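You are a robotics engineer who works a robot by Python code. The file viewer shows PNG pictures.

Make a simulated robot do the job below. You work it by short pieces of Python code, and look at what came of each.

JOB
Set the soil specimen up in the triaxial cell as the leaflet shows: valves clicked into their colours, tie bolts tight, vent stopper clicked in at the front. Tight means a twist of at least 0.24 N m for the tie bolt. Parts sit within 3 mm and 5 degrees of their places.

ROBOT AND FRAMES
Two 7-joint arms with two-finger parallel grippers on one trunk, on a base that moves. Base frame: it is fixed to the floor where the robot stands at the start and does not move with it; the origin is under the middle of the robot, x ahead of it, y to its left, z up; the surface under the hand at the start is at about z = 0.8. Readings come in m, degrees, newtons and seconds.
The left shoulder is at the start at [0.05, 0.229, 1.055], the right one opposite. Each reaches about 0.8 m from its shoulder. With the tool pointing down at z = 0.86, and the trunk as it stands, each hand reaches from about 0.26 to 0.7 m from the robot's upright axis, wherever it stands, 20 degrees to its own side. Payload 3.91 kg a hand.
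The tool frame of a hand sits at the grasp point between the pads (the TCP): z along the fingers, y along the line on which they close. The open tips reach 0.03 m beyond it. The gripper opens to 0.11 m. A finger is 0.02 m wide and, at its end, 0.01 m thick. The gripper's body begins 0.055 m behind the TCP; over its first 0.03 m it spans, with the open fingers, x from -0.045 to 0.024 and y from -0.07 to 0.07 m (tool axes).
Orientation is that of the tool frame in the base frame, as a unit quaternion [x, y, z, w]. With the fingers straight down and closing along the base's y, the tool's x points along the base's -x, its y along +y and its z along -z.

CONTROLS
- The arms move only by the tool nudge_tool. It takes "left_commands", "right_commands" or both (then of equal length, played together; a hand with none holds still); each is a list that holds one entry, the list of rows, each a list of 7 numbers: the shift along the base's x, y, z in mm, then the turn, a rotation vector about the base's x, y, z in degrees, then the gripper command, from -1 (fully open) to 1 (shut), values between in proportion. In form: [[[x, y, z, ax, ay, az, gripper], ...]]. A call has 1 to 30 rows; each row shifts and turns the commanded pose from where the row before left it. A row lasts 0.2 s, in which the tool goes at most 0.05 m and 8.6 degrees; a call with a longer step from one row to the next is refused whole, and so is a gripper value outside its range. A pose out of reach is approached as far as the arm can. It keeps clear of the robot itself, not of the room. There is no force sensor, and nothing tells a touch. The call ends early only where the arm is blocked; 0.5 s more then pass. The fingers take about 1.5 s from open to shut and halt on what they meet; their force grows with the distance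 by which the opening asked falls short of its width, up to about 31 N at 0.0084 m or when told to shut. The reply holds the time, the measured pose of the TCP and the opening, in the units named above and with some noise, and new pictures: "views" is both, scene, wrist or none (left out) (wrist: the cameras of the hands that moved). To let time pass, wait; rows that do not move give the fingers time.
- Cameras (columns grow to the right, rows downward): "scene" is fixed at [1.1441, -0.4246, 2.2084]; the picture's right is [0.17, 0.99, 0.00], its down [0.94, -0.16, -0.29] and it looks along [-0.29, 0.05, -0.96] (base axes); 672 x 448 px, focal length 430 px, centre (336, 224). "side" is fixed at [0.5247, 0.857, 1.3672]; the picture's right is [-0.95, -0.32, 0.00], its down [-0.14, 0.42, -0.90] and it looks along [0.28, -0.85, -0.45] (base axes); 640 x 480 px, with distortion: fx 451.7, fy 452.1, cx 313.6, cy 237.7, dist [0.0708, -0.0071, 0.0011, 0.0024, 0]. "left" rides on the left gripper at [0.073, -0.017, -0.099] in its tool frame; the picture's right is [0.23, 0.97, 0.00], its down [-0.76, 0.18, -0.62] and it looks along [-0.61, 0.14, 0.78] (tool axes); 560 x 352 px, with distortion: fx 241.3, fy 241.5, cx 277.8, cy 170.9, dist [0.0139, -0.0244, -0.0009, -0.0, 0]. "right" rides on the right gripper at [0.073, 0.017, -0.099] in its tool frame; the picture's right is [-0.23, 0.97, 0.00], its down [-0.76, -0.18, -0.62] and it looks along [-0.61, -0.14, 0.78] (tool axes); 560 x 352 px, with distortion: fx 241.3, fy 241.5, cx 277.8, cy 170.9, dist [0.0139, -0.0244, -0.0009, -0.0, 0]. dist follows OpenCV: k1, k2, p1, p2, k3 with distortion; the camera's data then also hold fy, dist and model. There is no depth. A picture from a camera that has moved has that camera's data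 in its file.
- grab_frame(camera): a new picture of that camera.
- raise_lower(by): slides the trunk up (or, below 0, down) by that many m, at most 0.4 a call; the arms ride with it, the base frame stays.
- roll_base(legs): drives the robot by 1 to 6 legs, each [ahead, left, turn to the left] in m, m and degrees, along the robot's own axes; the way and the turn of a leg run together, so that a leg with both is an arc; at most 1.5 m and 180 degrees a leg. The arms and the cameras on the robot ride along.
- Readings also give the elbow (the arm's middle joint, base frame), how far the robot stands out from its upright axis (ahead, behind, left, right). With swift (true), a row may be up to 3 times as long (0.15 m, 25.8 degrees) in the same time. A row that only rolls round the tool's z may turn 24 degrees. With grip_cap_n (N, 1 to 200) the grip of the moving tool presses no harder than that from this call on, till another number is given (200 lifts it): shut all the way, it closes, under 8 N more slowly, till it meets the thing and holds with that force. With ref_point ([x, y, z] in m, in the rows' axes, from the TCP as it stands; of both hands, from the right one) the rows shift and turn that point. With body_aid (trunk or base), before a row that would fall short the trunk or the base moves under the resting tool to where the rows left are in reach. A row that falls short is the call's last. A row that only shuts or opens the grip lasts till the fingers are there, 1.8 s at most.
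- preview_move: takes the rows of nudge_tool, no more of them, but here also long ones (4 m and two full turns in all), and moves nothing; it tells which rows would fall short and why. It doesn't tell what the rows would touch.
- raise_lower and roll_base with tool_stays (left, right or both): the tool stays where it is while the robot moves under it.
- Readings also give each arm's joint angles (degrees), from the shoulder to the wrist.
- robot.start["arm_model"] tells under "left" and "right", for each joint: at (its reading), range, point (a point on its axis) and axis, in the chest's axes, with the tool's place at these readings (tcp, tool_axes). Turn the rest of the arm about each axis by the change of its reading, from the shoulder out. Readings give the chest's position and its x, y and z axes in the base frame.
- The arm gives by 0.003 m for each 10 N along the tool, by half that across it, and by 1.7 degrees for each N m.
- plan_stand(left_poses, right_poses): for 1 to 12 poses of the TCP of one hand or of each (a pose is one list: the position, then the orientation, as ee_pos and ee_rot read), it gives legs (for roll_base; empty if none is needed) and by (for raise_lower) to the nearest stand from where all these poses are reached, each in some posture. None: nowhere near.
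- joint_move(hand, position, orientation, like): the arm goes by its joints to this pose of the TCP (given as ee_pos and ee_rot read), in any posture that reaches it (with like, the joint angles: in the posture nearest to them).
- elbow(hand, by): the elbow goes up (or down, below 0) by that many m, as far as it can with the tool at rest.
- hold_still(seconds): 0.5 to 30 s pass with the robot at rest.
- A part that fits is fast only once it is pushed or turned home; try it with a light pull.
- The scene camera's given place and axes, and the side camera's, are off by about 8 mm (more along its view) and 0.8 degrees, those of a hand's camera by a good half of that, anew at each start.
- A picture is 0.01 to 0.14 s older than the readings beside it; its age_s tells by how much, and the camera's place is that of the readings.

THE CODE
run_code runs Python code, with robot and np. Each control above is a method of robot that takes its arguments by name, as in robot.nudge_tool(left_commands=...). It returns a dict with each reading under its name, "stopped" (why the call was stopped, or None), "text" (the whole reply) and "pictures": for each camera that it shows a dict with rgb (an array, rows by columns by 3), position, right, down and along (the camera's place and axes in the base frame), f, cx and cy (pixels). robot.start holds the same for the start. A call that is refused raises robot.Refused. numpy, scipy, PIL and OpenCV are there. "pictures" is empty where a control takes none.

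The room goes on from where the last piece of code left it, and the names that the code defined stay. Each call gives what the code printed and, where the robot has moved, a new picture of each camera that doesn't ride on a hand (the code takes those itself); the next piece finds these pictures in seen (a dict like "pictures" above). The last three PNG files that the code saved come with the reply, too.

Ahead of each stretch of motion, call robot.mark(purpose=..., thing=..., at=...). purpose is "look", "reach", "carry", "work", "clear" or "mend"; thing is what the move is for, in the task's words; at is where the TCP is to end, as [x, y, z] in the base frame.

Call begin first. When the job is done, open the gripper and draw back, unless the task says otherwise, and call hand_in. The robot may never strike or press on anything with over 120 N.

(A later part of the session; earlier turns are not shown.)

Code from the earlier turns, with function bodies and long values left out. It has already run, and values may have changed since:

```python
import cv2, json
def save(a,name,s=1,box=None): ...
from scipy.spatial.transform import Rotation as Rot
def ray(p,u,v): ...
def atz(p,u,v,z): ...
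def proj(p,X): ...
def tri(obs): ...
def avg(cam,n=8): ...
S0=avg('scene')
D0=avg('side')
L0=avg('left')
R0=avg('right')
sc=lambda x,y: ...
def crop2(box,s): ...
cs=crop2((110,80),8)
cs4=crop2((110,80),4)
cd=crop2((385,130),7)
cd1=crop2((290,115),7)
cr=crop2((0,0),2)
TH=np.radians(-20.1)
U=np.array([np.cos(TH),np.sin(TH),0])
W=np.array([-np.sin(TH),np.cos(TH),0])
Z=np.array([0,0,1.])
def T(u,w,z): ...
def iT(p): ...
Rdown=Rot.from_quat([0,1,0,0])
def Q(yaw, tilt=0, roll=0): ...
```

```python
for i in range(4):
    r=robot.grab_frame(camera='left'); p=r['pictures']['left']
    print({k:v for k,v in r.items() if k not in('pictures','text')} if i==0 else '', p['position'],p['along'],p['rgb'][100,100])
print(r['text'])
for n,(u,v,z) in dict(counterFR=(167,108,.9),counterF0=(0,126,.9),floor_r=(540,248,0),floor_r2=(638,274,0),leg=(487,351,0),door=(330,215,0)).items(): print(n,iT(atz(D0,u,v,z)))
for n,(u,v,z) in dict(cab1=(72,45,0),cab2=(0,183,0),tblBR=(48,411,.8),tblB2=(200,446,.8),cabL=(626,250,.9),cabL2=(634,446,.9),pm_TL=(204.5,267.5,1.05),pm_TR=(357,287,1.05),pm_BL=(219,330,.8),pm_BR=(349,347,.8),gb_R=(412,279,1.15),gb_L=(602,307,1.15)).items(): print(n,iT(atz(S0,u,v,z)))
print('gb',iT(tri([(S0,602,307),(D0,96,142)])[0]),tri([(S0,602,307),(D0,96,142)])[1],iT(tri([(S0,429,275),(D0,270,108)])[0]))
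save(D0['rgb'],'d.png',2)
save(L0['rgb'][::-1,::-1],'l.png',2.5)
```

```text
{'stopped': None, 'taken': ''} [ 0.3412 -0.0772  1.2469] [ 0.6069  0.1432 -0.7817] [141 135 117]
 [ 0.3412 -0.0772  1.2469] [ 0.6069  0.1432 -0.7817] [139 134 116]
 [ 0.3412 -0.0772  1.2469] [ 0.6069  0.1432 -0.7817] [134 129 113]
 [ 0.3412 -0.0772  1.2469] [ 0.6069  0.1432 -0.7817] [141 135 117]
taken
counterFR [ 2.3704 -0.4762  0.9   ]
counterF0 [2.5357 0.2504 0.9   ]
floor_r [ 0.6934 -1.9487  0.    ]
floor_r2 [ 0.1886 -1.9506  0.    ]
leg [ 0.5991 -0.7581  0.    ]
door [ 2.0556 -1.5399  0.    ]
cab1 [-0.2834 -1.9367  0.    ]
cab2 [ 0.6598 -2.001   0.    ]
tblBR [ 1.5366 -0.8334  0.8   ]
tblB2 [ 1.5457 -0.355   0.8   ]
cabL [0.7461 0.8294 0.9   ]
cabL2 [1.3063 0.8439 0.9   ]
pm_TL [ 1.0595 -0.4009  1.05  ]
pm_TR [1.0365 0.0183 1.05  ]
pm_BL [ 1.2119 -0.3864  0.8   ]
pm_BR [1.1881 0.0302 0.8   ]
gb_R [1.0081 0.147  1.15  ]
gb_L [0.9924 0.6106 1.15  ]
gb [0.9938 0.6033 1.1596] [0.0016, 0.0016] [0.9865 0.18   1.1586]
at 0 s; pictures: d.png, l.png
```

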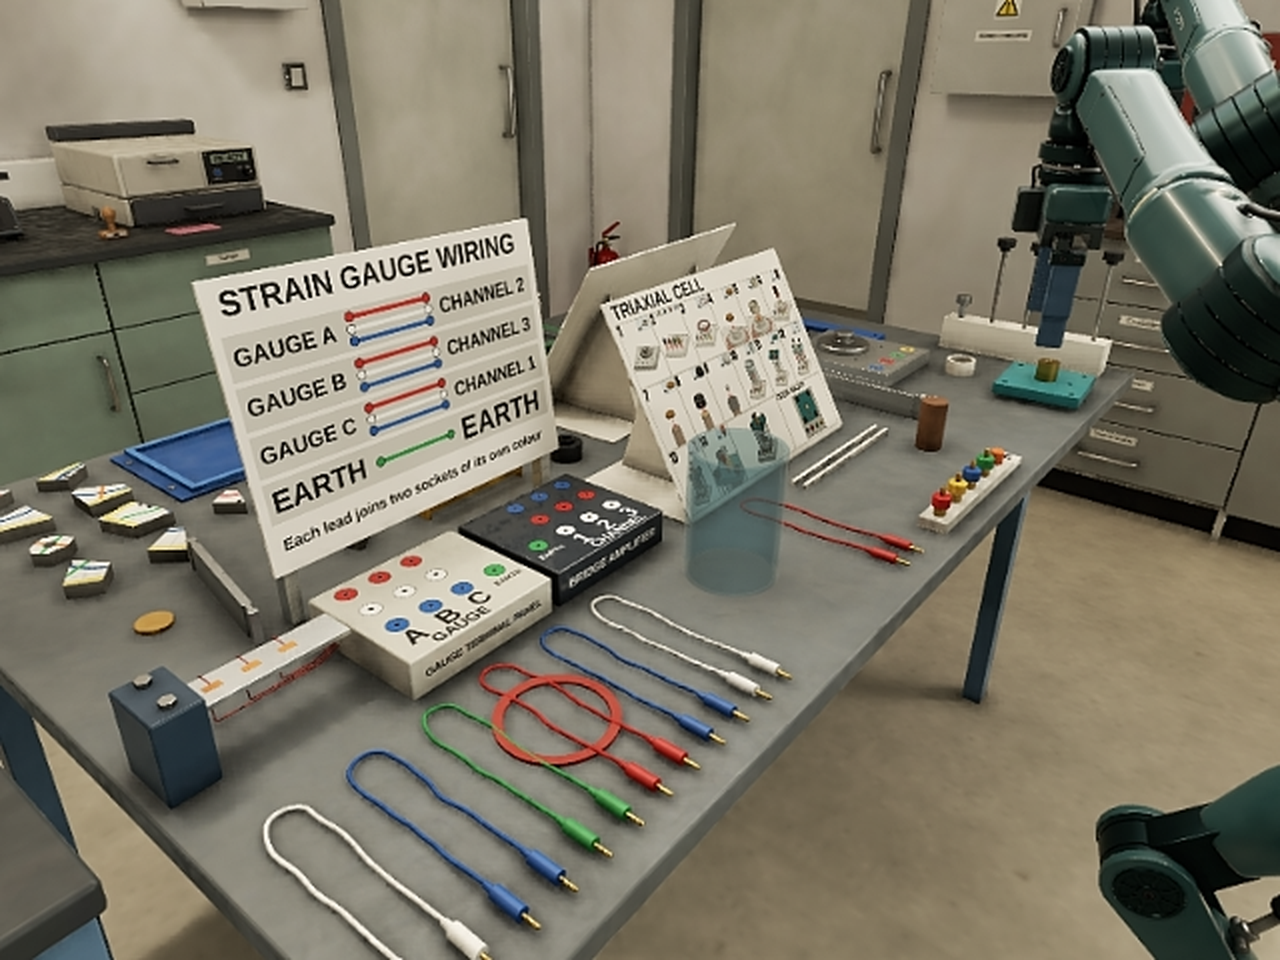

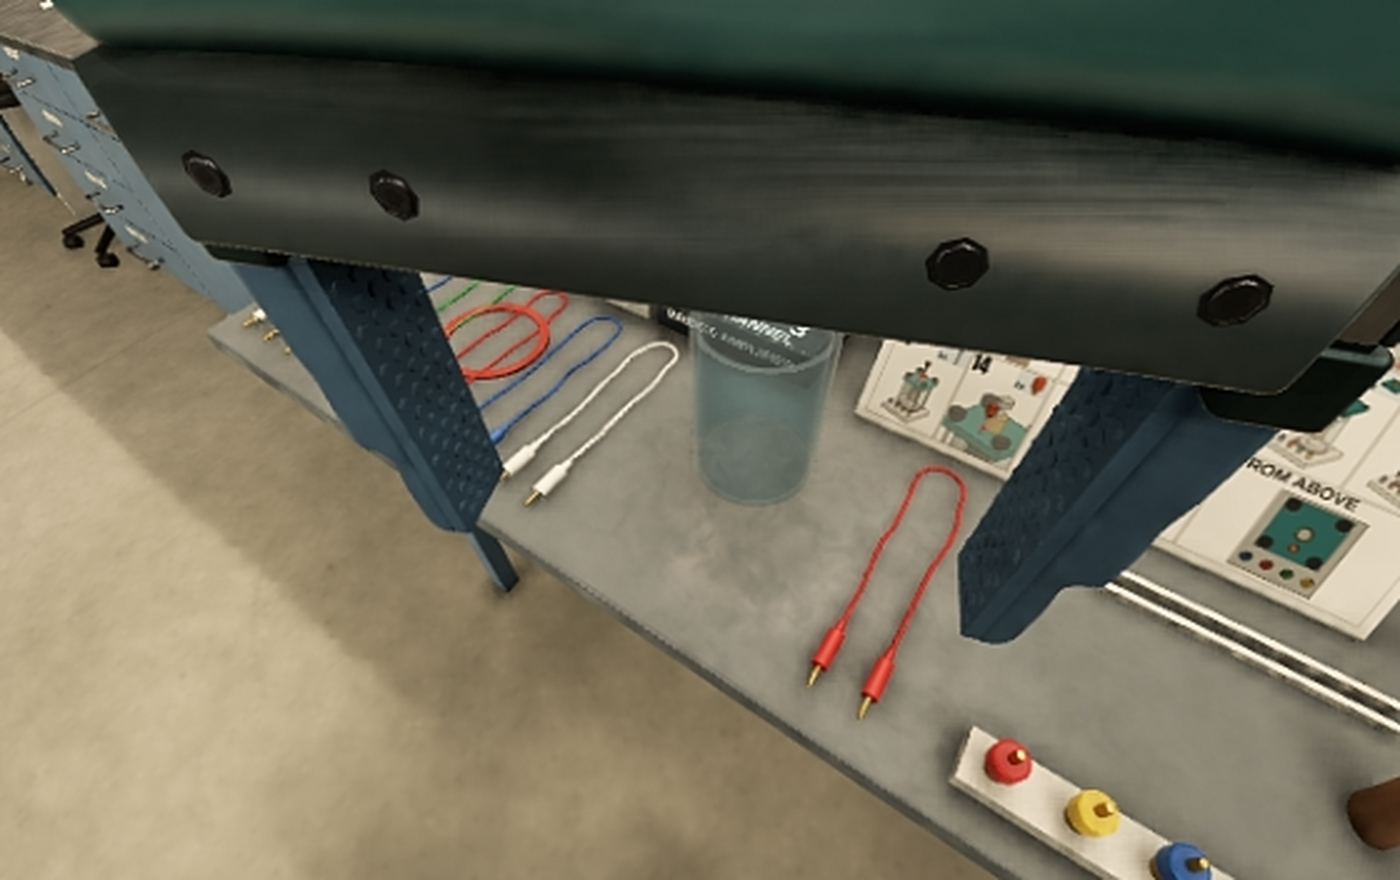

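```python
from scipy.optimize import least_squares
AM=robot.start['arm_model']
def fk(h,q):
    m=AM[h]; R=np.eye(3); t=np.zeros(3); pts=[]
    for i in range(7):
        p=np.array(m['point'][i]);a=np.array(m['axis'][i]);a=a/np.linalg.norm(a)
        pts.append(R@p+t)
        Ri=Rot.from_rotvec(a*np.radians(q[i]-m['at'][i])).as_matrix()
        t=R@(p-Ri@p)+t; R=R@Ri
    A=np.array(m['tool_axes']).T
    return R@np.array(m['tcp'])+t, R@A, np.array(pts)
def ik(h,p,R,q0,stand,cz,wq=2e-5):
    # stand: (x,y,heading deg) in base frame; cz chest height
    Rb=Rot.from_euler('z',stand[2],degrees=True).as_matrix()
    pl=Rb.T@(np.array(p)-np.array([stand[0],stand[1],cz])); Rl=Rb.T@R.as_matrix()
    rg=np.array(AM[h]['range']); lo=rg[:,0]+2; hi=rg[:,1]-2
    q0=np.clip(q0,lo+.1,hi-.1)
    def f(q):
        a,b,_=fk(h,q)
        return np.r_[a-pl,0.2*Rot.from_matrix(b@Rl.T).as_rotvec(),wq*(q-q0)]
    s=least_squares(f,q0,bounds=(lo,hi),max_nfev=60)
    a,b,pts=fk(h,s.x)
    return s.x,np.linalg.norm(s.fun[:6]),(Rb@pts.T).T+np.array([stand[0],stand[1],cz])
HD=np.degrees(TH)
def QT(yaw,tilt=0,roll=0): return Q(yaw+HD,tilt,roll)
def standT(u,w,h): p=T(u,w,0); return (p[0],p[1],h+HD)
def chain(h,poses,st,cz,q=None,n=4):
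    q=np.array(AM[h]['at']) if q is None else np.array(q)
    for name,p,R in poses:
        q,e,pts=ik(h,p,R,q,st,cz)
        print(f'{name:8s} err {e*1000:5.1f}',q.round(0),'elbow',iT(pts[3]).round(2))
poses=[('look',T(.70,-.06,1.05),QT(0,45)),('mid',T(.55,-.1,1.0),QT(-45)),('red',T(.52,-.06,.855),QT(-90)),('yel',T(.52,-.107,.855),QT(-90)),('mid',T(.66,-.35,.95),QT(-90)),('sy',T(.81,-.626,.86),QT(-90)),('mid',T(.66,-.35,.95),QT(-90)),('green',T(.52,-.2,.855),QT(-90)),('mid',T(.66,-.35,.95),QT(-90)),('sb',T(.81,-.495,.86),QT(-90))]
for st,cz in [((.25,-.6,-10),1.055),((.25,-.6,-10),1.15),((.25,-.55,-5),1.15),((.2,-.5,-25),1.15)]:
    print(st,cz); chain('left',poses,standT(*st),cz)
```

```text
(0.25, -0.6, -10) 1.055
look     err  19.8 [  87.  113.  -64.  106.  -90.   67. -170.] elbow [ 0.29 -0.08  1.07]
mid      err 124.5 [  80.  109.  -55.  127.  -79.  113. -170.] elbow [ 0.31 -0.08  1.08]
red      err  16.5 [ -20.  145.  -68.  110. -162.  -33. -168.] elbow [ 0.46 -0.21  1.28]
yel      err  34.3 [ -16.  145.  -67.  119. -162.  -26. -167.] elbow [ 0.45 -0.21  1.29]
mid      err 124.4 [  -9.  145.  -26.  132. -162.  -16. -134.] elbow [ 0.43 -0.21  1.3 ]
sy       err 123.1 [ -64.  145.   56.  111.  -97.   49. -170.] elbow [ 0.61 -0.26  1.16]
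mid      err 106.7 [ -64.  116.   78.  136.  -85.   99. -170.] elbow [ 0.52 -0.14  1.12]
green    err  53.8 [  -9.  145.  -60.  138. -162.   -5. -164.] elbow [ 0.42 -0.2   1.29]
mid      err 124.4 [  -9.  145.  -26.  132. -162.  -16. -134.] elbow [ 0.43 -0.21  1.3 ]
sb       err 138.5 [ -47.  145.   11.  108. -162.  -10. -120.] elbow [ 0.57 -0.25  1.22]
(0.25, -0.6, -10) 1.15
look     err  16.0 [  71.  119.  -74.  110.  -90.   42. -170.] elbow [ 0.27 -0.08  1.2 ]
mid      err  91.9 [   2.  145.  -61.  134. -112.   14. -170.] elbow [ 0.38 -0.19  1.39]
red      err   0.0 [ -31.  135.  -59.  109. -157.  -19. -170.] elbow [ 0.49 -0.17  1.32]
yel      err   0.0 [ -30.  138.  -56.  118. -156.  -13. -169.] elbow [ 0.5  -0.19  1.33]
mid      err  85.4 [ -25.  145.  -20.  132. -162.   -3. -134.] elbow [ 0.49 -0.22  1.37]
sy       err 143.7 [ -64.  145.   43.  112. -104.   34. -170.] elbow [ 0.61 -0.26  1.25]
mid      err  68.5 [ -28.  145.   -2.  138. -111.   28. -170.] elbow [ 0.51 -0.23  1.36]
green    err   0.0 [ -31.  142.  -44.  133. -146.    1. -170.] elbow [ 0.51 -0.21  1.35]
mid      err  68.5 [ -28.  145.   -2.  138. -111.   28. -170.] elbow [ 0.51 -0.23  1.36]
sb       err  92.7 [ -64.  145.   34.  109. -108.   36. -170.] elbow [ 0.61 -0.26  1.25]
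(0.25, -0.55, -5) 1.15
look     err   0.0 [ 106.  108.  -96.  114. -100.   57. -166.] elbow [ 0.27 -0.02  1.13]
mid      err  79.7 [   1.  145.  -40.  140.  -98.   29. -170.] elbow [ 0.35 -0.14  1.4 ]
red      err   0.0 [ -38.  144.  -46.  118. -150.  -14. -170.] elbow [ 0.49 -0.15  1.33]
yel      err   0.0 [ -36.  145.  -41.  126. -162.   -6. -155.] elbow [ 0.49 -0.15  1.34]
mid      err  67.1 [ -41.  145.   24.  134. -101.   43. -170.] elbow [ 0.52 -0.17  1.33]
sy       err 203.0 [ -64.  145.   47.  115. -105.   31. -170.] elbow [ 0.58 -0.18  1.25]
mid      err  67.1 [ -41.  145.   24.  134. -101.   43. -170.] elbow [ 0.52 -0.17  1.33]
green    err   6.6 [ -37.  145.  -27.  138. -137.   11. -170.] elbow [ 0.5  -0.16  1.34]
mid      err  67.1 [ -41.  145.   24.  134. -101.   43. -170.] elbow [ 0.52 -0.17  1.33]
sb       err 132.2 [ -64.  145.   40.  112. -110.   34. -170.] elbow [ 0.58 -0.18  1.25]
(0.2, -0.5, -25) 1.15
look     err   0.0 [ 115.  131.  -92.  120. -106.   69. -167.] elbow [ 0.29 -0.02  1.07]
mid      err  77.5 [  20.  145.  -62.  142.  -95.   39. -170.] elbow [ 0.36 -0.11  1.38]
red      err   0.0 [ -17.  133.  -73.  123. -153.   -9. -170.] elbow [ 0.5  -0.12  1.34]
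yel      err   0.0 [ -18.  135.  -67.  130. -151.   -2. -168.] elbow [ 0.5  -0.13  1.34]
mid      err  55.1 [ -27.  145.   -2.  136.  -96.   31. -170.] elbow [ 0.54 -0.21  1.37]
sy       err 131.6 [ -64.  145.   40.  102.  -95.   36. -170.] elbow [ 0.63 -0.26  1.25]
mid      err  55.1 [ -27.  145.   -2.  136.  -96.   31. -170.] elbow [ 0.54 -0.21  1.37]
green    err   0.7 [ -21.  135.  -49.  142. -136.   14. -170.] elbow [ 0.52 -0.14  1.34]
mid      err  55.1 [ -27.  145.   -2.  136.  -96.   31. -170.] elbow [ 0.54 -0.21  1.37]
sb       err  80.5 [ -64.  145.   31.  101.  -98.   38. -170.] elbow [ 0.63 -0.26  1.25]
at 0 s; pictures: none, as the robot has not moved
```

```python
def chain(h,poses,st,cz,q=None):
    q=np.array(AM[h]['at']) if q is None else np.array(q)
    for name,p,R in poses:
        q,e,pts=ik(h,p,R,q,st,cz)
        print(f'{name:8s} err {e*1000:5.1f}',q.round(0),'elbow',iT(pts[3]).round(2))
Y=90
poses=[('mid',T(.6,-.4,1.05),QT(45)),('mid',T(.55,-.2,1.0),QT(Y)),('red',T(.52,-.06,.855),QT(Y)),('mid',T(.66,-.35,.95),QT(Y)),('sy',T(.81,-.626,.86),QT(Y)),('mid',T(.66,-.35,.95),QT(Y)),('green',T(.52,-.2,.855),QT(Y)),('ball',T(.52,-.29,.85),QT(Y)),('spec',T(.625,-.29,.86),QT(Y)),('ped',T(.91,-.56,.87),QT(Y))]
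for st,cz in [((.25,-.6,-10),1.15),((.25,-.62,-20),1.15),((.24,-.42,-20),1.15),((.24,-.42,-35),1.15)]:
    print(st,cz); chain('left',poses,standT(*st),cz)
Y=-90
poses=[('mid',T(.6,-.5,1.05),QT(-45)),('mid',T(.55,-.2,1.0),QT(Y)),('red',T(.52,-.06,.855),QT(Y)),('mid',T(.66,-.35,.95),QT(Y)),('sy',T(.81,-.626,.86),QT(Y)),('mid',T(.66,-.35,.95),QT(Y)),('green',T(.52,-.2,.855),QT(Y)),('ball',T(.52,-.29,.85),QT(Y)),('spec',T(.625,-.29,.86),QT(Y)),('ped',T(.91,-.56,.87),QT(Y))]
for st,cz in [((.25,-.3,10),1.12)]:
    print(st,cz); chain('right',poses,standT(*st),cz,q=[100,30,-60,70,-60,100,-90])
```

```text
(0.25, -0.6, -10) 1.15
mid      err   0.0 [104.  71. -84. 134. -73. 100. -60.] elbow [ 0.5  -0.12  1.18]
mid      err   0.0 [100. 115. -88. 133. -85. 101. -62.] elbow [ 0.28 -0.08  1.13]
red      err   0.0 [  96.  124. -112.  109.  -99.   75.  -92.] elbow [ 0.23 -0.09  1.13]
mid      err   0.0 [ 102.   76. -105.  124.  -90.   85.  -32.] elbow [ 0.48 -0.11  1.16]
sy       err   0.0 [  85.   14. -102.   64.  -89.   76.  -30.] elbow [ 0.65 -0.38  1.12]
mid      err   0.0 [ 95.  76. -97. 124. -91.  87. -32.] elbow [ 0.48 -0.11  1.16]
green    err   0.0 [  82.  117. -110.  133. -106.   69.  -61.] elbow [ 0.27 -0.08  1.16]
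ball     err   4.0 [  84.  102. -115.  142. -114.   71.  -36.] elbow [ 0.34 -0.07  1.15]
spec     err   0.0 [  89.   87. -110.  125. -103.   73.  -40.] elbow [ 0.43 -0.08  1.14]
ped      err   0.1 [ 83.   5. -96.  25. -87.  81. -60.] elbow [ 0.64 -0.43  1.11]
(0.25, -0.62, -20) 1.15
mid      err   0.0 [107.  92. -84. 141. -72. 105. -64.] elbow [ 0.49 -0.13  1.16]
mid      err   0.0 [103. 135. -86. 132. -88. 106. -73.] elbow [ 0.27 -0.13  1.1 ]
red      err   0.0 [ 105.  142. -109.  105. -104.   84. -104.] elbow [ 0.24 -0.15  1.08]
mid      err   0.0 [ 108.   98. -109.  130.  -92.   91.  -37.] elbow [ 0.46 -0.12  1.14]
sy       err   0.0 [  87.   34. -103.   81.  -90.   75.  -23.] elbow [ 0.68 -0.37  1.13]
mid      err   0.0 [ 92.  97. -94. 130. -92.  89. -37.] elbow [ 0.46 -0.12  1.15]
green    err   0.0 [  82.  136. -112.  132. -105.   66.  -72.] elbow [ 0.25 -0.14  1.17]
ball     err   9.2 [  88.  127. -120.  142. -113.   70.  -52.] elbow [ 0.3  -0.12  1.15]
spec     err   0.0 [  94.  109. -115.  129. -105.   74.  -48.] elbow [ 0.4  -0.11  1.14]
ped      err   0.0 [  85.   32. -100.   55.  -86.   77.  -47.] elbow [ 0.68 -0.38  1.12]
(0.24, -0.42, -20) 1.15
mid      err   0.0 [104.  45. -86. 127. -73.  95. -32.] elbow [ 0.65 -0.1   1.21]
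mid      err  34.1 [ 114.   95. -102.  142.  -75.  101.  -21.] elbow [0.47 0.07 1.14]
red      err   0.0 [  93.  133. -119.  140. -112.   75.  -59.] elbow [0.26 0.07 1.13]
mid      err   0.0 [ 100.   56. -103.  124.  -88.   83.   -3.] elbow [ 0.63 -0.05  1.18]
sy       err   0.2 [  81.  -13. -100.   18.  -85.   80.  -39.] elbow [ 0.61 -0.41  1.1 ]
mid      err   0.0 [ 94.  57. -97. 124. -90.  86.  -3.] elbow [ 0.63 -0.05  1.16]
green    err  37.2 [  89.   93. -122.  142. -110.   71.  -19.] elbow [0.47 0.07 1.14]
ball     err  26.9 [  89.   62. -122.  142. -112.   72.   14.] elbow [ 0.61 -0.03  1.14]
spec     err   0.0 [  95.   67. -118.  132. -105.   71.   -3.] elbow [ 0.59 -0.01  1.15]
ped      err  26.3 [ 82.  -8. -95.   8. -88.  76. -54.] elbow [ 0.63 -0.38  1.11]
(0.24, -0.42, -35) 1.15
mid      err   0.0 [107.  66. -86. 139. -70.  98. -25.] elbow [ 0.68 -0.11  1.19]
mid      err  60.0 [111. 126. -90. 142. -72. 112. -34.] elbow [0.44 0.04 1.09]
red      err   0.0 [  54.  145. -116.  139. -107.   37.  -60.] elbow [0.36 0.01 1.29]
mid      err   0.0 [ 88.  81. -90. 137. -92.  89.   0.] elbow [ 0.64 -0.05  1.15]
sy       err   0.0 [ 80.  22. -92.  60. -95.  81. -17.] elbow [ 0.71 -0.35  1.1 ]
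mid      err   0.0 [ 86.  81. -88. 136. -92.  89.   0.] elbow [ 0.64 -0.05  1.15]
green    err  57.8 [  80.  125. -122.  142. -108.   63.  -37.] elbow [0.43 0.05 1.17]
ball     err  63.2 [  90.   83. -131.  142. -111.   68.    6.] elbow [ 0.63 -0.04  1.14]
spec     err   0.0 [  97.   94. -123.  142. -112.   74.   -4.] elbow [ 0.59 -0.01  1.14]
ped      err   0.1 [  84.   23. -100.   40.  -84.   78.  -39.] elbow [ 0.71 -0.34  1.12]
(0.25, -0.3, 10) 1.12
mid      err   0.0 [ 95.  68. -68. 131. -70. 108. -58.] elbow [ 0.52 -0.77  1.14]
mid      err   0.0 [ 97.   7. -83. 109. -81.  96.  22.] elbow [ 0.65 -0.48  1.16]
red      err   0.0 [ 83. -19. -98.  79. -95.  83.  19.] elbow [ 0.6  -0.35  1.08]
mid      err   0.0 [ 94.  39. -90. 115. -87.  91.  -4.] elbow [ 0.62 -0.65  1.14]
sy       err   0.0 [ 85.  63. -96.  81. -91.  80. -61.] elbow [ 0.54 -0.75  1.1 ]
mid      err   0.0 [ 96.  39. -93. 115. -86.  89.  -4.] elbow [ 0.62 -0.65  1.14]
green    err   0.0 [  83.    5.  -99.  112. -100.   84.   28.] elbow [ 0.64 -0.47  1.08]
ball     err   0.0 [  84.   22. -102.  129. -103.   82.   29.] elbow [ 0.64 -0.56  1.08]
spec     err   0.0 [ 86.  27. -99. 113. -97.  81.   7.] elbow [ 0.64 -0.59  1.1 ]
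ped      err   0.0 [ 85.  37. -93.  47. -89.  83. -70.] elbow [ 0.62 -0.64  1.1 ]
at 0 s; pictures: none, as the robot has not moved
```

```python
import pickle
from scipy.spatial.transform import Slerp
ST=dict(robot.start); CMD={}; GR={'left':-1.,'right':-1.}; PICS={'S0':S0,'D0':D0,'L0':L0,'R0':R0}; LOG=[]
def upd(r):
    for k,v in r.items():
        if k not in('pictures','text'): ST[k]=v
    LOG.append({k:v for k,v in r.items() if k not in('pictures','text')})
    return r
def meas(h): return np.array(ST[h+'_ee_pos']),Rot.from_quat(ST[h+'_ee_rot'])
def sync():
    for h in('left','right'): CMD[h]=meas(h)
sync()
def G(w): return float(np.clip(1-2*w/0.11,-1,1))
def status(h=None):
    for k in ([h] if h else ['left','right']):
        p,R=meas(k); e=(R*CMD[k][1].inv()).as_rotvec(degrees=True)
        print(k,'T',iT(p),'meas-cmd mm',(iT(p-CMD[k][0])*1000).round(1),'rot',iT(e).round(2),'w',ST[k+'_gripper_width'],'q',np.round(ST[k+'_joint angles']),'elb',iT(np.array(ST[k+'_elbow'])).round(2))
    b=ST['robot x, y, heading']; print('t',ST['time_s'],'base',iT([b[0],b[1],0])[:2],round(b[2]-HD,2),'chest z',ST['chest position'][2],'stopped',ST['stopped'])
def plan(h,wps,v=0.04,w=7.5,blend=0.04,N=None,ease=True):
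    # wps: list of (pos|None, Rot|None, grip|None[,v]); returns rows along a corner-rounded path
    p,R=CMD[h]; g=GR[h]; Ps=[p];Rs=[R];Gs=[g];Vs=[]
    for wp in wps:
        Ps.append(Ps[-1] if wp[0] is None else np.array(wp[0],float)); Rs.append(Rs[-1] if wp[1] is None else wp[1]); Gs.append(Gs[-1] if wp[2] is None else wp[2]); Vs.append(wp[3] if len(wp)>3 else v)
    dur=[max(np.linalg.norm(Ps[i+1]-Ps[i])/Vs[i],np.degrees((Rs[i+1]*Rs[i].inv()).magnitude())/w,1e-3) for i in range(len(wps))]
    t=np.r_[0,np.cumsum(dur)]; tot=t[-1]
    n=int(np.ceil(tot+(1 if ease and tot>2 else 0)-1e-6)) if N is None else N
    n=max(n,1)
    wt=np.ones(n)
    if ease and n>3: wt[0]=wt[-1]=.5
    s=np.r_[0,np.cumsum(wt)]/wt.sum()*tot; s[-1]=tot
    X=np.array([np.interp(s,t,np.array(Ps)[:,k]) for k in range(3)]).T
    if blend and n>3 and len(wps)>1:
        X[1:-1]=0.5*X[1:-1]+0.25*(X[:-2]+X[2:])
    RR=Slerp(t,Rot.concatenate(Rs))(np.clip(s,0,tot)); gg=np.interp(s,t,Gs)
    rows=[[*((X[i+1]-X[i])*1000),*(RR[i+1]*RR[i].inv()).as_rotvec(degrees=True),gg[i+1]] for i in range(n)]
    return [[float(x) for x in r] for r in rows],(Ps[-1],Rs[-1],Gs[-1])
def run(pl,check=True,**kw):
    # pl: {hand:(rows,end)}
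    n=max(len(v[0]) for v in pl.values())
    rows={h:v[0]+[[0,0,0,0,0,0,v[1][2]]]*(n-len(v[0])) for h,v in pl.items()}
    for i in range(0,n,30):
        a={h+'_commands':[r[i:i+30]] for h,r in rows.items()}
        if check:
            pv=robot.preview_move(**a)
            if check=='only': print(pv['text']); return pv
            if not pv_ok(pv): print('PREVIEW:',pv['text']); raise RuntimeError('preview')
        r=upd(robot.nudge_tool(**a,**kw))
        if r['stopped']:
            print('STOPPED',r['text'][:600]); sync()
            for h in pl: GR[h]=rows[h][min(i+29,n-1)][6]
            return r
    for h,v in pl.items(): CMD[h]=(v[1][0],v[1][1]); GR[h]=v[1][2]
    return r
def move(h,wps,check=True,v=0.04,w=7.5,blend=0.04,ease=True,**kw): return run({h:plan(h,wps,v,w,blend,ease=ease)},check,**kw)
def leg_to(cur,tgt):
    # SE(2) log between table-frame stands (u,w,heading)
    th=np.radians(tgt[2]-cur[2]); a=np.radians(cur[2])+th/2
    d=np.array(tgt[:2])-np.array(cur[:2]); d=np.array([np.cos(a)*d[0]+np.sin(a)*d[1],-np.sin(a)*d[0]+np.cos(a)*d[1]])
    if abs(th)>1e-6: d=d*(th/2)/np.sin(th/2)
    return [float(d[0]),float(d[1]),float(np.degrees(th))]
def baseT():
    b=ST['robot x, y, heading']; p=iT([b[0],b[1],0]); return [p[0],p[1],b[2]-HD]
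def drive(*stands,**kw):
    cur=baseT(); legs=[]
    for s in stands:
        s=list(s); s[2]=cur[2]+(s[2]-cur[2]+180)%360-180
        legs.append(leg_to(cur,s)); cur=s
    r=upd(robot.roll_base(legs=legs,**kw)); sync(); return r
def snap(cam,name,n=6):
    p=avg(cam,n); p['cam']=cam; p['st']={k:v for k,v in ST.items() if k not in('pictures','text','arm_model')}; p['cmd']=CMD.get(cam); PICS[name]=p; return p
robot.mark(purpose='look',thing='leaflet',at=list(T(.66,0.0,1.09)))
r=drive((0.2,0.04,0)); print(r['text']); status()
pv=move('left',[(T(.66,0.0,1.09),QT(0,40),None)],check='only'); print({k:v for k,v in pv.items() if k!='text'})
```

```text
time_s: 1.9
left_ee_pos: [0.5655, -0.2245, 1.1473]
left_ee_rot: [0.174, 0.985, 0.0, 0.0]
left_gripper_width: 0.1098
left_joint angles: [117.7, -3.0, -72.9, 62.4, -70.5, 115.2, -105.8]
left_elbow: [0.5665, 0.0483, 1.2031]
right_ee_pos: [0.3407, -0.5492, 1.2278]
right_ee_rot: [0.174, 0.985, 0.001, 0.0]
right_gripper_width: 0.1101
right_joint angles: [135.8, -12.3, 77.8, 78.9, 45.9, 115.2, 97.9]
right_elbow: [0.3825, -0.2891, 1.2787]
trunk travel left (down, up): [-0.275, 0.228]
robot x, y, heading: [0.1999, -0.0282, -19.9]
stands out: [0.458, 0.295, 0.295, 0.513]
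chest position: [0.2001, -0.0273, 1.0559]
chest axes: [[0.9395, -0.3425, -0.0002], [0.3425, 0.9395, 0.0], [0.0002, -0.0001, 1.0]]
left T [ 0.6082 -0.0165  1.1473] meas-cmd mm [0. 0. 0.] rot [0. 0. 0.] w 0.1098 q [ 118.   -3.  -73.   62.  -70.  115. -106.] elb [0.52 0.24 1.2 ]
right T [ 0.5087 -0.3987  1.2278] meas-cmd mm [0. 0. 0.] rot [0. 0. 0.] w 0.1101 q [136. -12.  78.  79.  46. 115.  98.] elb [ 0.46 -0.14  1.28]
t 1.9 base [0.1974 0.0422] 0.2 chest z 1.0559 stopped None
every row is in reach
{'stopped': None, 'every row is in reach': '', 'pictures': {}}
at 2 s; pictures: scene, side
```

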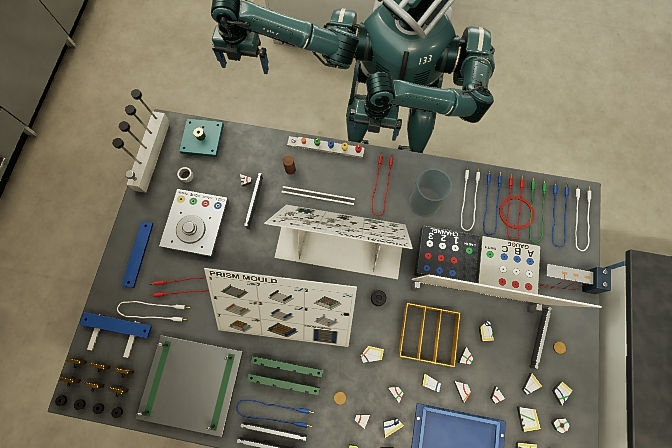

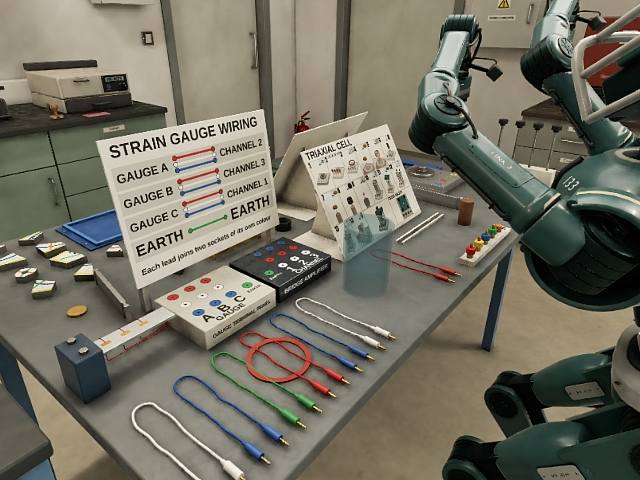

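```python
pv_ok=lambda pv:'every row is in reach' in pv['text']
robot.mark(purpose='look',thing='leaflet',at=list(T(.69,-0.02,1.085)))
move('left',[(T(.69,-0.02,1.085),QT(0,38),None)]); status('left')
p=snap('left','leaf1',12)
def leafrect(p,s=3.4):
    TL=np.array([0.9026,-0.1718,1.0586]);TR=np.array([0.7608,-0.5638,1.0547]);BR=np.array([0.6208,-0.5123,0.8])
    ex=(TR-TL);Wd=np.linalg.norm(ex);ex/=Wd; ey=BR-TR;ey-=ex*(ey@ex);H=np.linalg.norm(ey);ey/=H
    xs=np.arange(-.01,Wd+.01,.001/s);ys=np.arange(-.01,H+.01,.001/s);X,Y=np.meshgrid(xs,ys)
    uv=proj(p,TL+X.reshape(-1,1)*ex+Y.reshape(-1,1)*ey).reshape(*X.shape,2).astype(np.float32)
    return cv2.remap(p['rgb'],uv[...,0],uv[...,1],cv2.INTER_LANCZOS4)
save(p['rgb'][::-1,::-1],'l.png',2);save(leafrect(p),'leaf.png')
```

```text
left T [ 0.6905 -0.018   1.0839] meas-cmd mm [ 0.5  2.  -1.1] rot [-0.21  0.25 -0.31] w 0.1098 q [121.   4. -92.  86. -97.  86. -98.] elb [0.52 0.28 1.21]
t 3.7 base [0.1956 0.0449] -0.2 chest z 1.056 stopped None
at 4 s; pictures: scene, side, l.png, leaf.png
```

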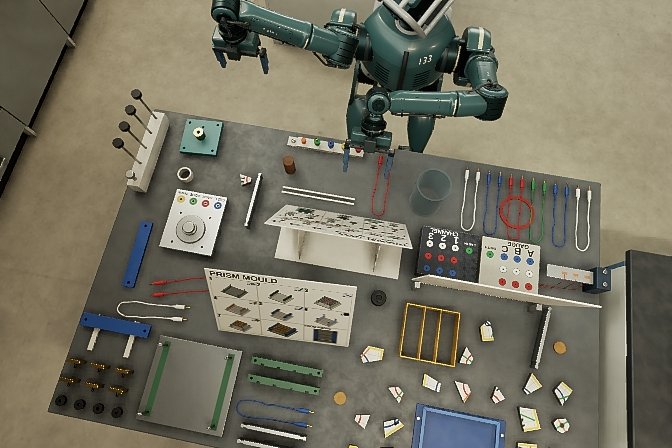

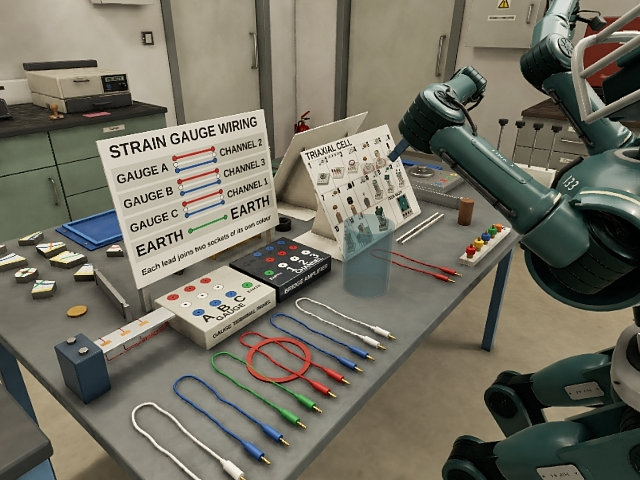

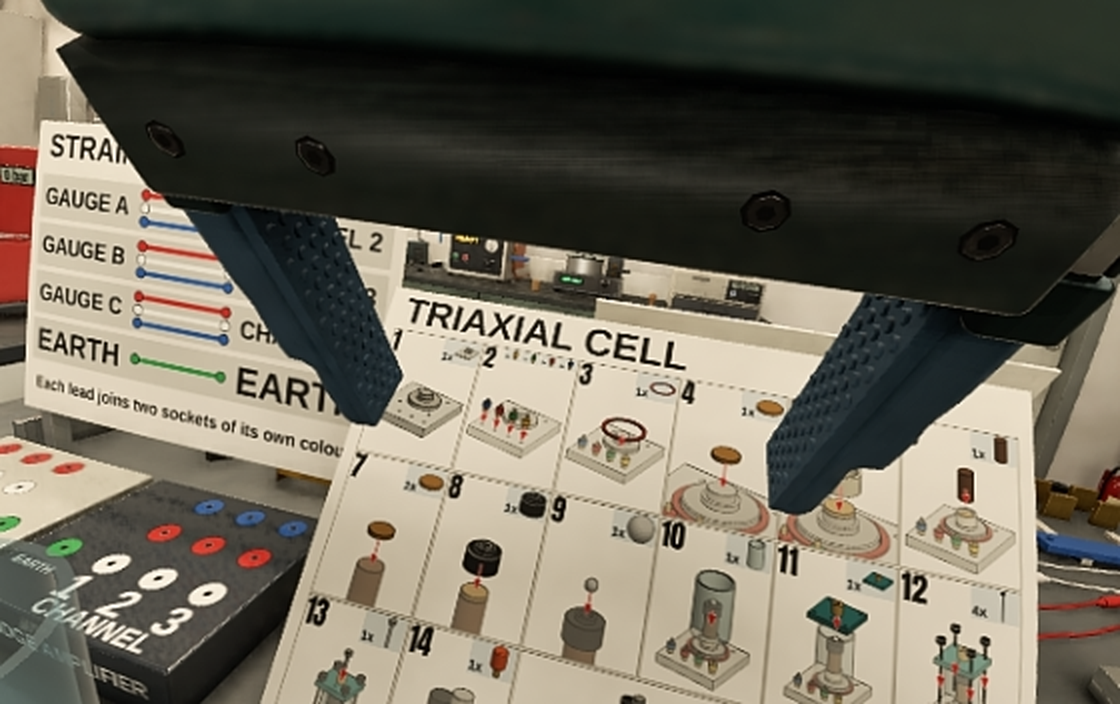

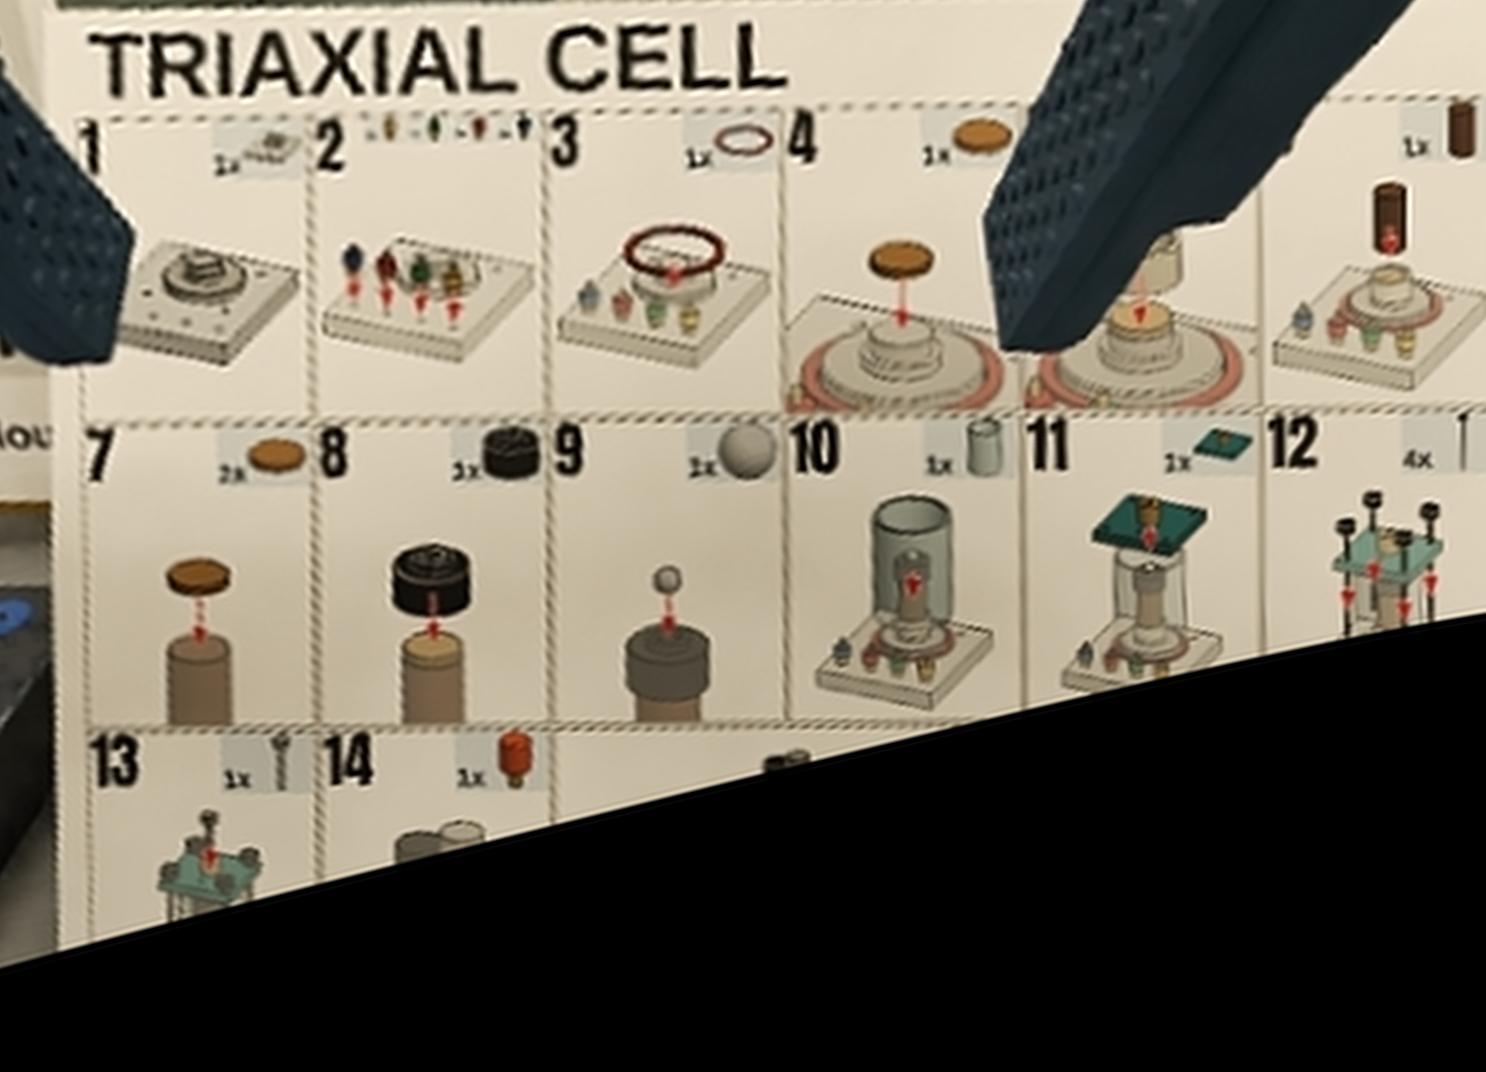

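```python
save(leafrect(L0)[600:],'leaf.png')
def camR(p): return np.array([p['right'],p['down'],p['along']]).T
for p,st,h in [(L0,robot.start,'left'),(PICS['leaf1'],ST,'left'),(R0,robot.start,'right')]:
    R=Rot.from_quat(st[h+'_ee_rot']); print(R.inv().apply(p['position']-np.array(st[h+'_ee_pos'])), (R.inv().as_matrix()@camR(p)).T.ravel())
R1=snap('right','R1'); R=Rot.from_quat(ST['right_ee_rot']); print(R.inv().apply(R1['position']-np.array(ST['right_ee_pos'])), (R.inv().as_matrix()@camR(R1)).T.ravel())
save(R1['rgb'][::-1,::-1],'r.png',2.5)
for s,d in [((65,505),(1005,243)),((211,112),(1113,257))]:
    X,e=tri([(S0,*cs(*s)),(D0,*cr(*d))]);print(iT(X),e)
```

```text
[ 0.07   -0.017  -0.0997] [ 0.2275  0.9739 -0.0003 -0.7613  0.1776 -0.6235 -0.6072  0.142   0.7817]
[ 0.0737 -0.0173 -0.0996] [ 0.2263  0.9741  0.0022 -0.7599  0.178  -0.6253 -0.6095  0.1398  0.7804]
[ 0.0749  0.0174 -0.0997] [-0.2271  0.9738  0.0006 -0.762  -0.1774 -0.6228 -0.6065 -0.142   0.7824]
[ 0.0745  0.015  -0.0997] [-0.227   0.9739  0.0019 -0.761  -0.1761 -0.6244 -0.6077 -0.1431  0.7811]
[ 0.721  -0.791   0.9969] [0.0029, 0.0029]
[ 0.5404 -0.7917  0.995 ] [0.0034, 0.0034]
at 4 s; pictures: leaf.png, r.png
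```

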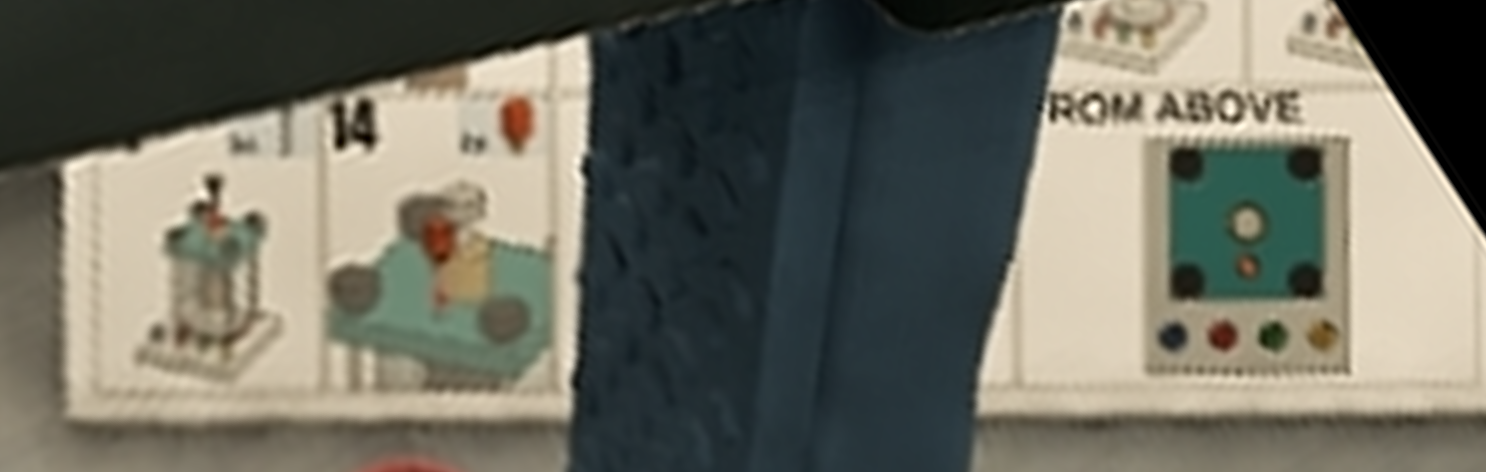

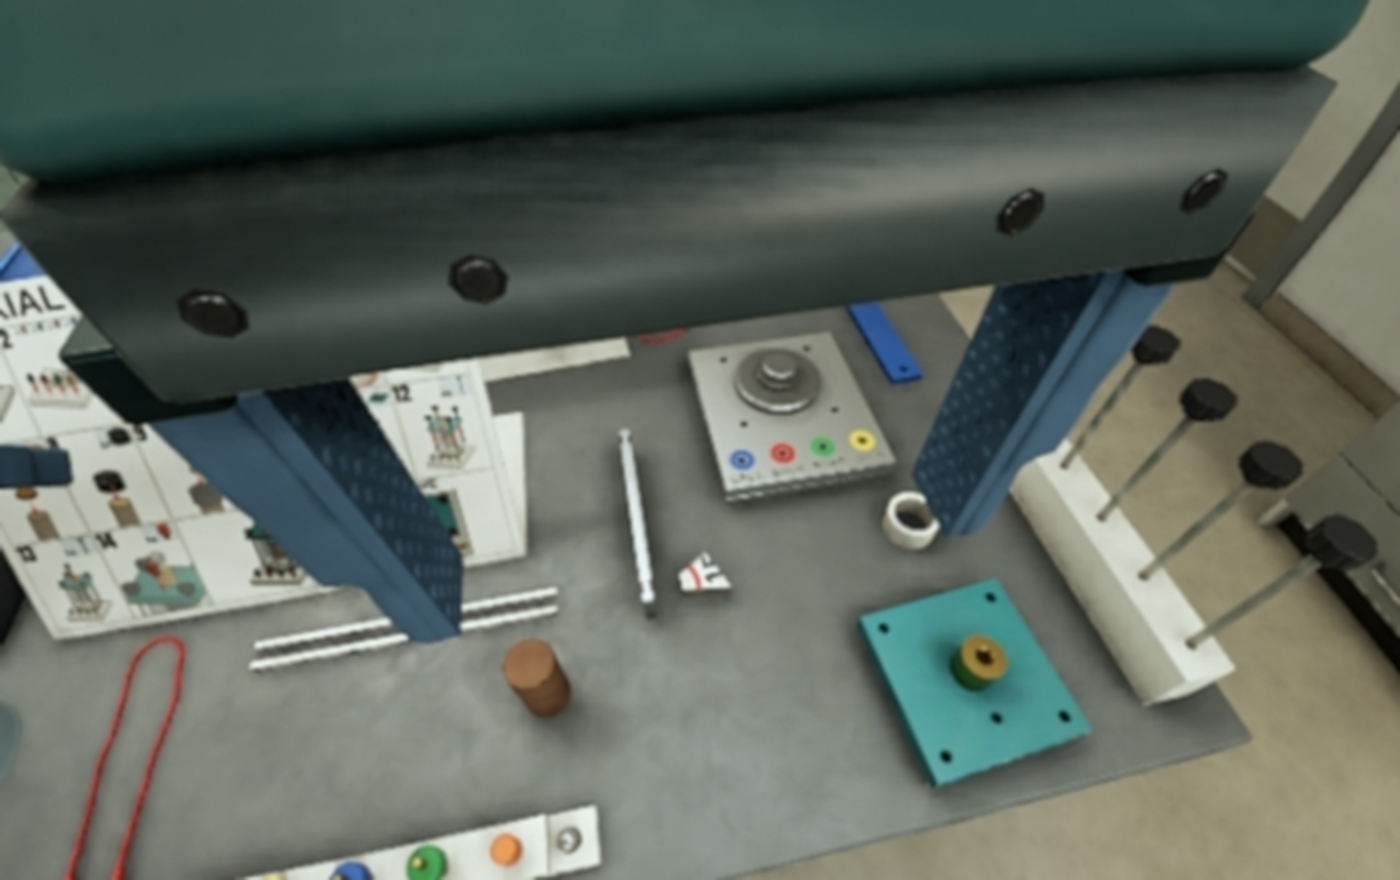

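```python
def toolpose(p):
    h=p['cam']; Rc=camR(p); Rt=Rc@MOUNT[h][1].T; u,_,vt=np.linalg.svd(Rt); Rt=u@vt
    return np.array(p['position'])-Rt@MOUNT[h][0],Rot.from_matrix(Rt)
def orth(M): u,_,vt=np.linalg.svd(M); return u@vt
MOUNT={'left':(np.array([.073,-.017,-.099]),orth(np.array([[.2272,.9738,0],[-.7615,.1776,-.6234],[-.6071,.1416,.7819]]).T)),
       'right':(np.array([.073,.017,-.099]),orth(np.array([[-.2272,.9738,0],[-.7615,-.1776,-.6234],[-.6071,-.1416,.7819]]).T))}
for k,c in [('L0','left'),('R0','right')]:
    PICS[k]['cam']=c; PICS[k]['st']={k:v for k,v in robot.start.items() if k not in('pictures','text','arm_model')}
PICS['S0']['cam']='scene';PICS['D0']['cam']='side'
def noise():
    p=robot.grab_frame(camera='right')['pictures']['right']; print('Rcam',iT(p['position']),iT(p['along']),'Ree',iT(np.array(ST['right_ee_pos'])),'chest',iT(np.array(ST['chest position'])),baseT()[2])
noise()
robot.mark(purpose='reach',thing='blue valve',at=list(T(.52,-.154,.855)))
move('left',[(T(.59,-.11,1.0),QT(45),G(.075))]); status('left'); a=snap('left','v1'); noise()
move('left',[(T(.52,-.154,.92),QT(90),G(.048))]); status('left'); b=snap('left','v2'); noise()
for p in (a,b): print(iT(toolpose(p)[0]))
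save(a['rgb'][::-1,::-1],'a.png',2.5);save(b['rgb'][::-1,::-1],'b.png',2.5)
```

```text
Rcam [ 0.4345 -0.3837  1.3277] [ 0.6076 -0.1409 -0.7816] Ree [ 0.509  -0.3984  1.2279] chest [0.1977 0.0434 1.056 ] -0.1999999999999993
left T [ 0.5905 -0.1101  1.0001] meas-cmd mm [ 0.5 -0.1  0.1] rot [0.1  0.06 0.06] w 0.0747 q [109. -13. -87.  67. -72.  96. -54.] elb [0.53 0.18 1.15]
t 5.9 base [0.1956 0.0449] -0.2 chest z 1.056 stopped None
Rcam [ 0.4345 -0.384   1.3276] [ 0.6077 -0.1407 -0.7816] Ree [ 0.5089 -0.3987  1.2278] chest [0.1977 0.0432 1.056 ] -0.1999999999999993
left T [ 0.5202 -0.1531  0.9214] meas-cmd mm [0.2 0.9 1.4] rot [ 0.25 -0.04  0.15] w 0.0475 q [107. -20. -95.  74. -72.  84.   3.] elb [0.52 0.15 1.13]
t 7.7 base [0.1956 0.0449] -0.2 chest z 1.056 stopped None
Rcam [ 0.4344 -0.384   1.3276] [ 0.6077 -0.1408 -0.7816] Ree [ 0.5089 -0.3987  1.2279] chest [0.1977 0.0432 1.056 ] -0.1999999999999993
[ 0.5895 -0.1094  1.0006]
[ 0.5209 -0.1541  0.9196]
at 8 s; pictures: scene, side, a.png, b.png
```

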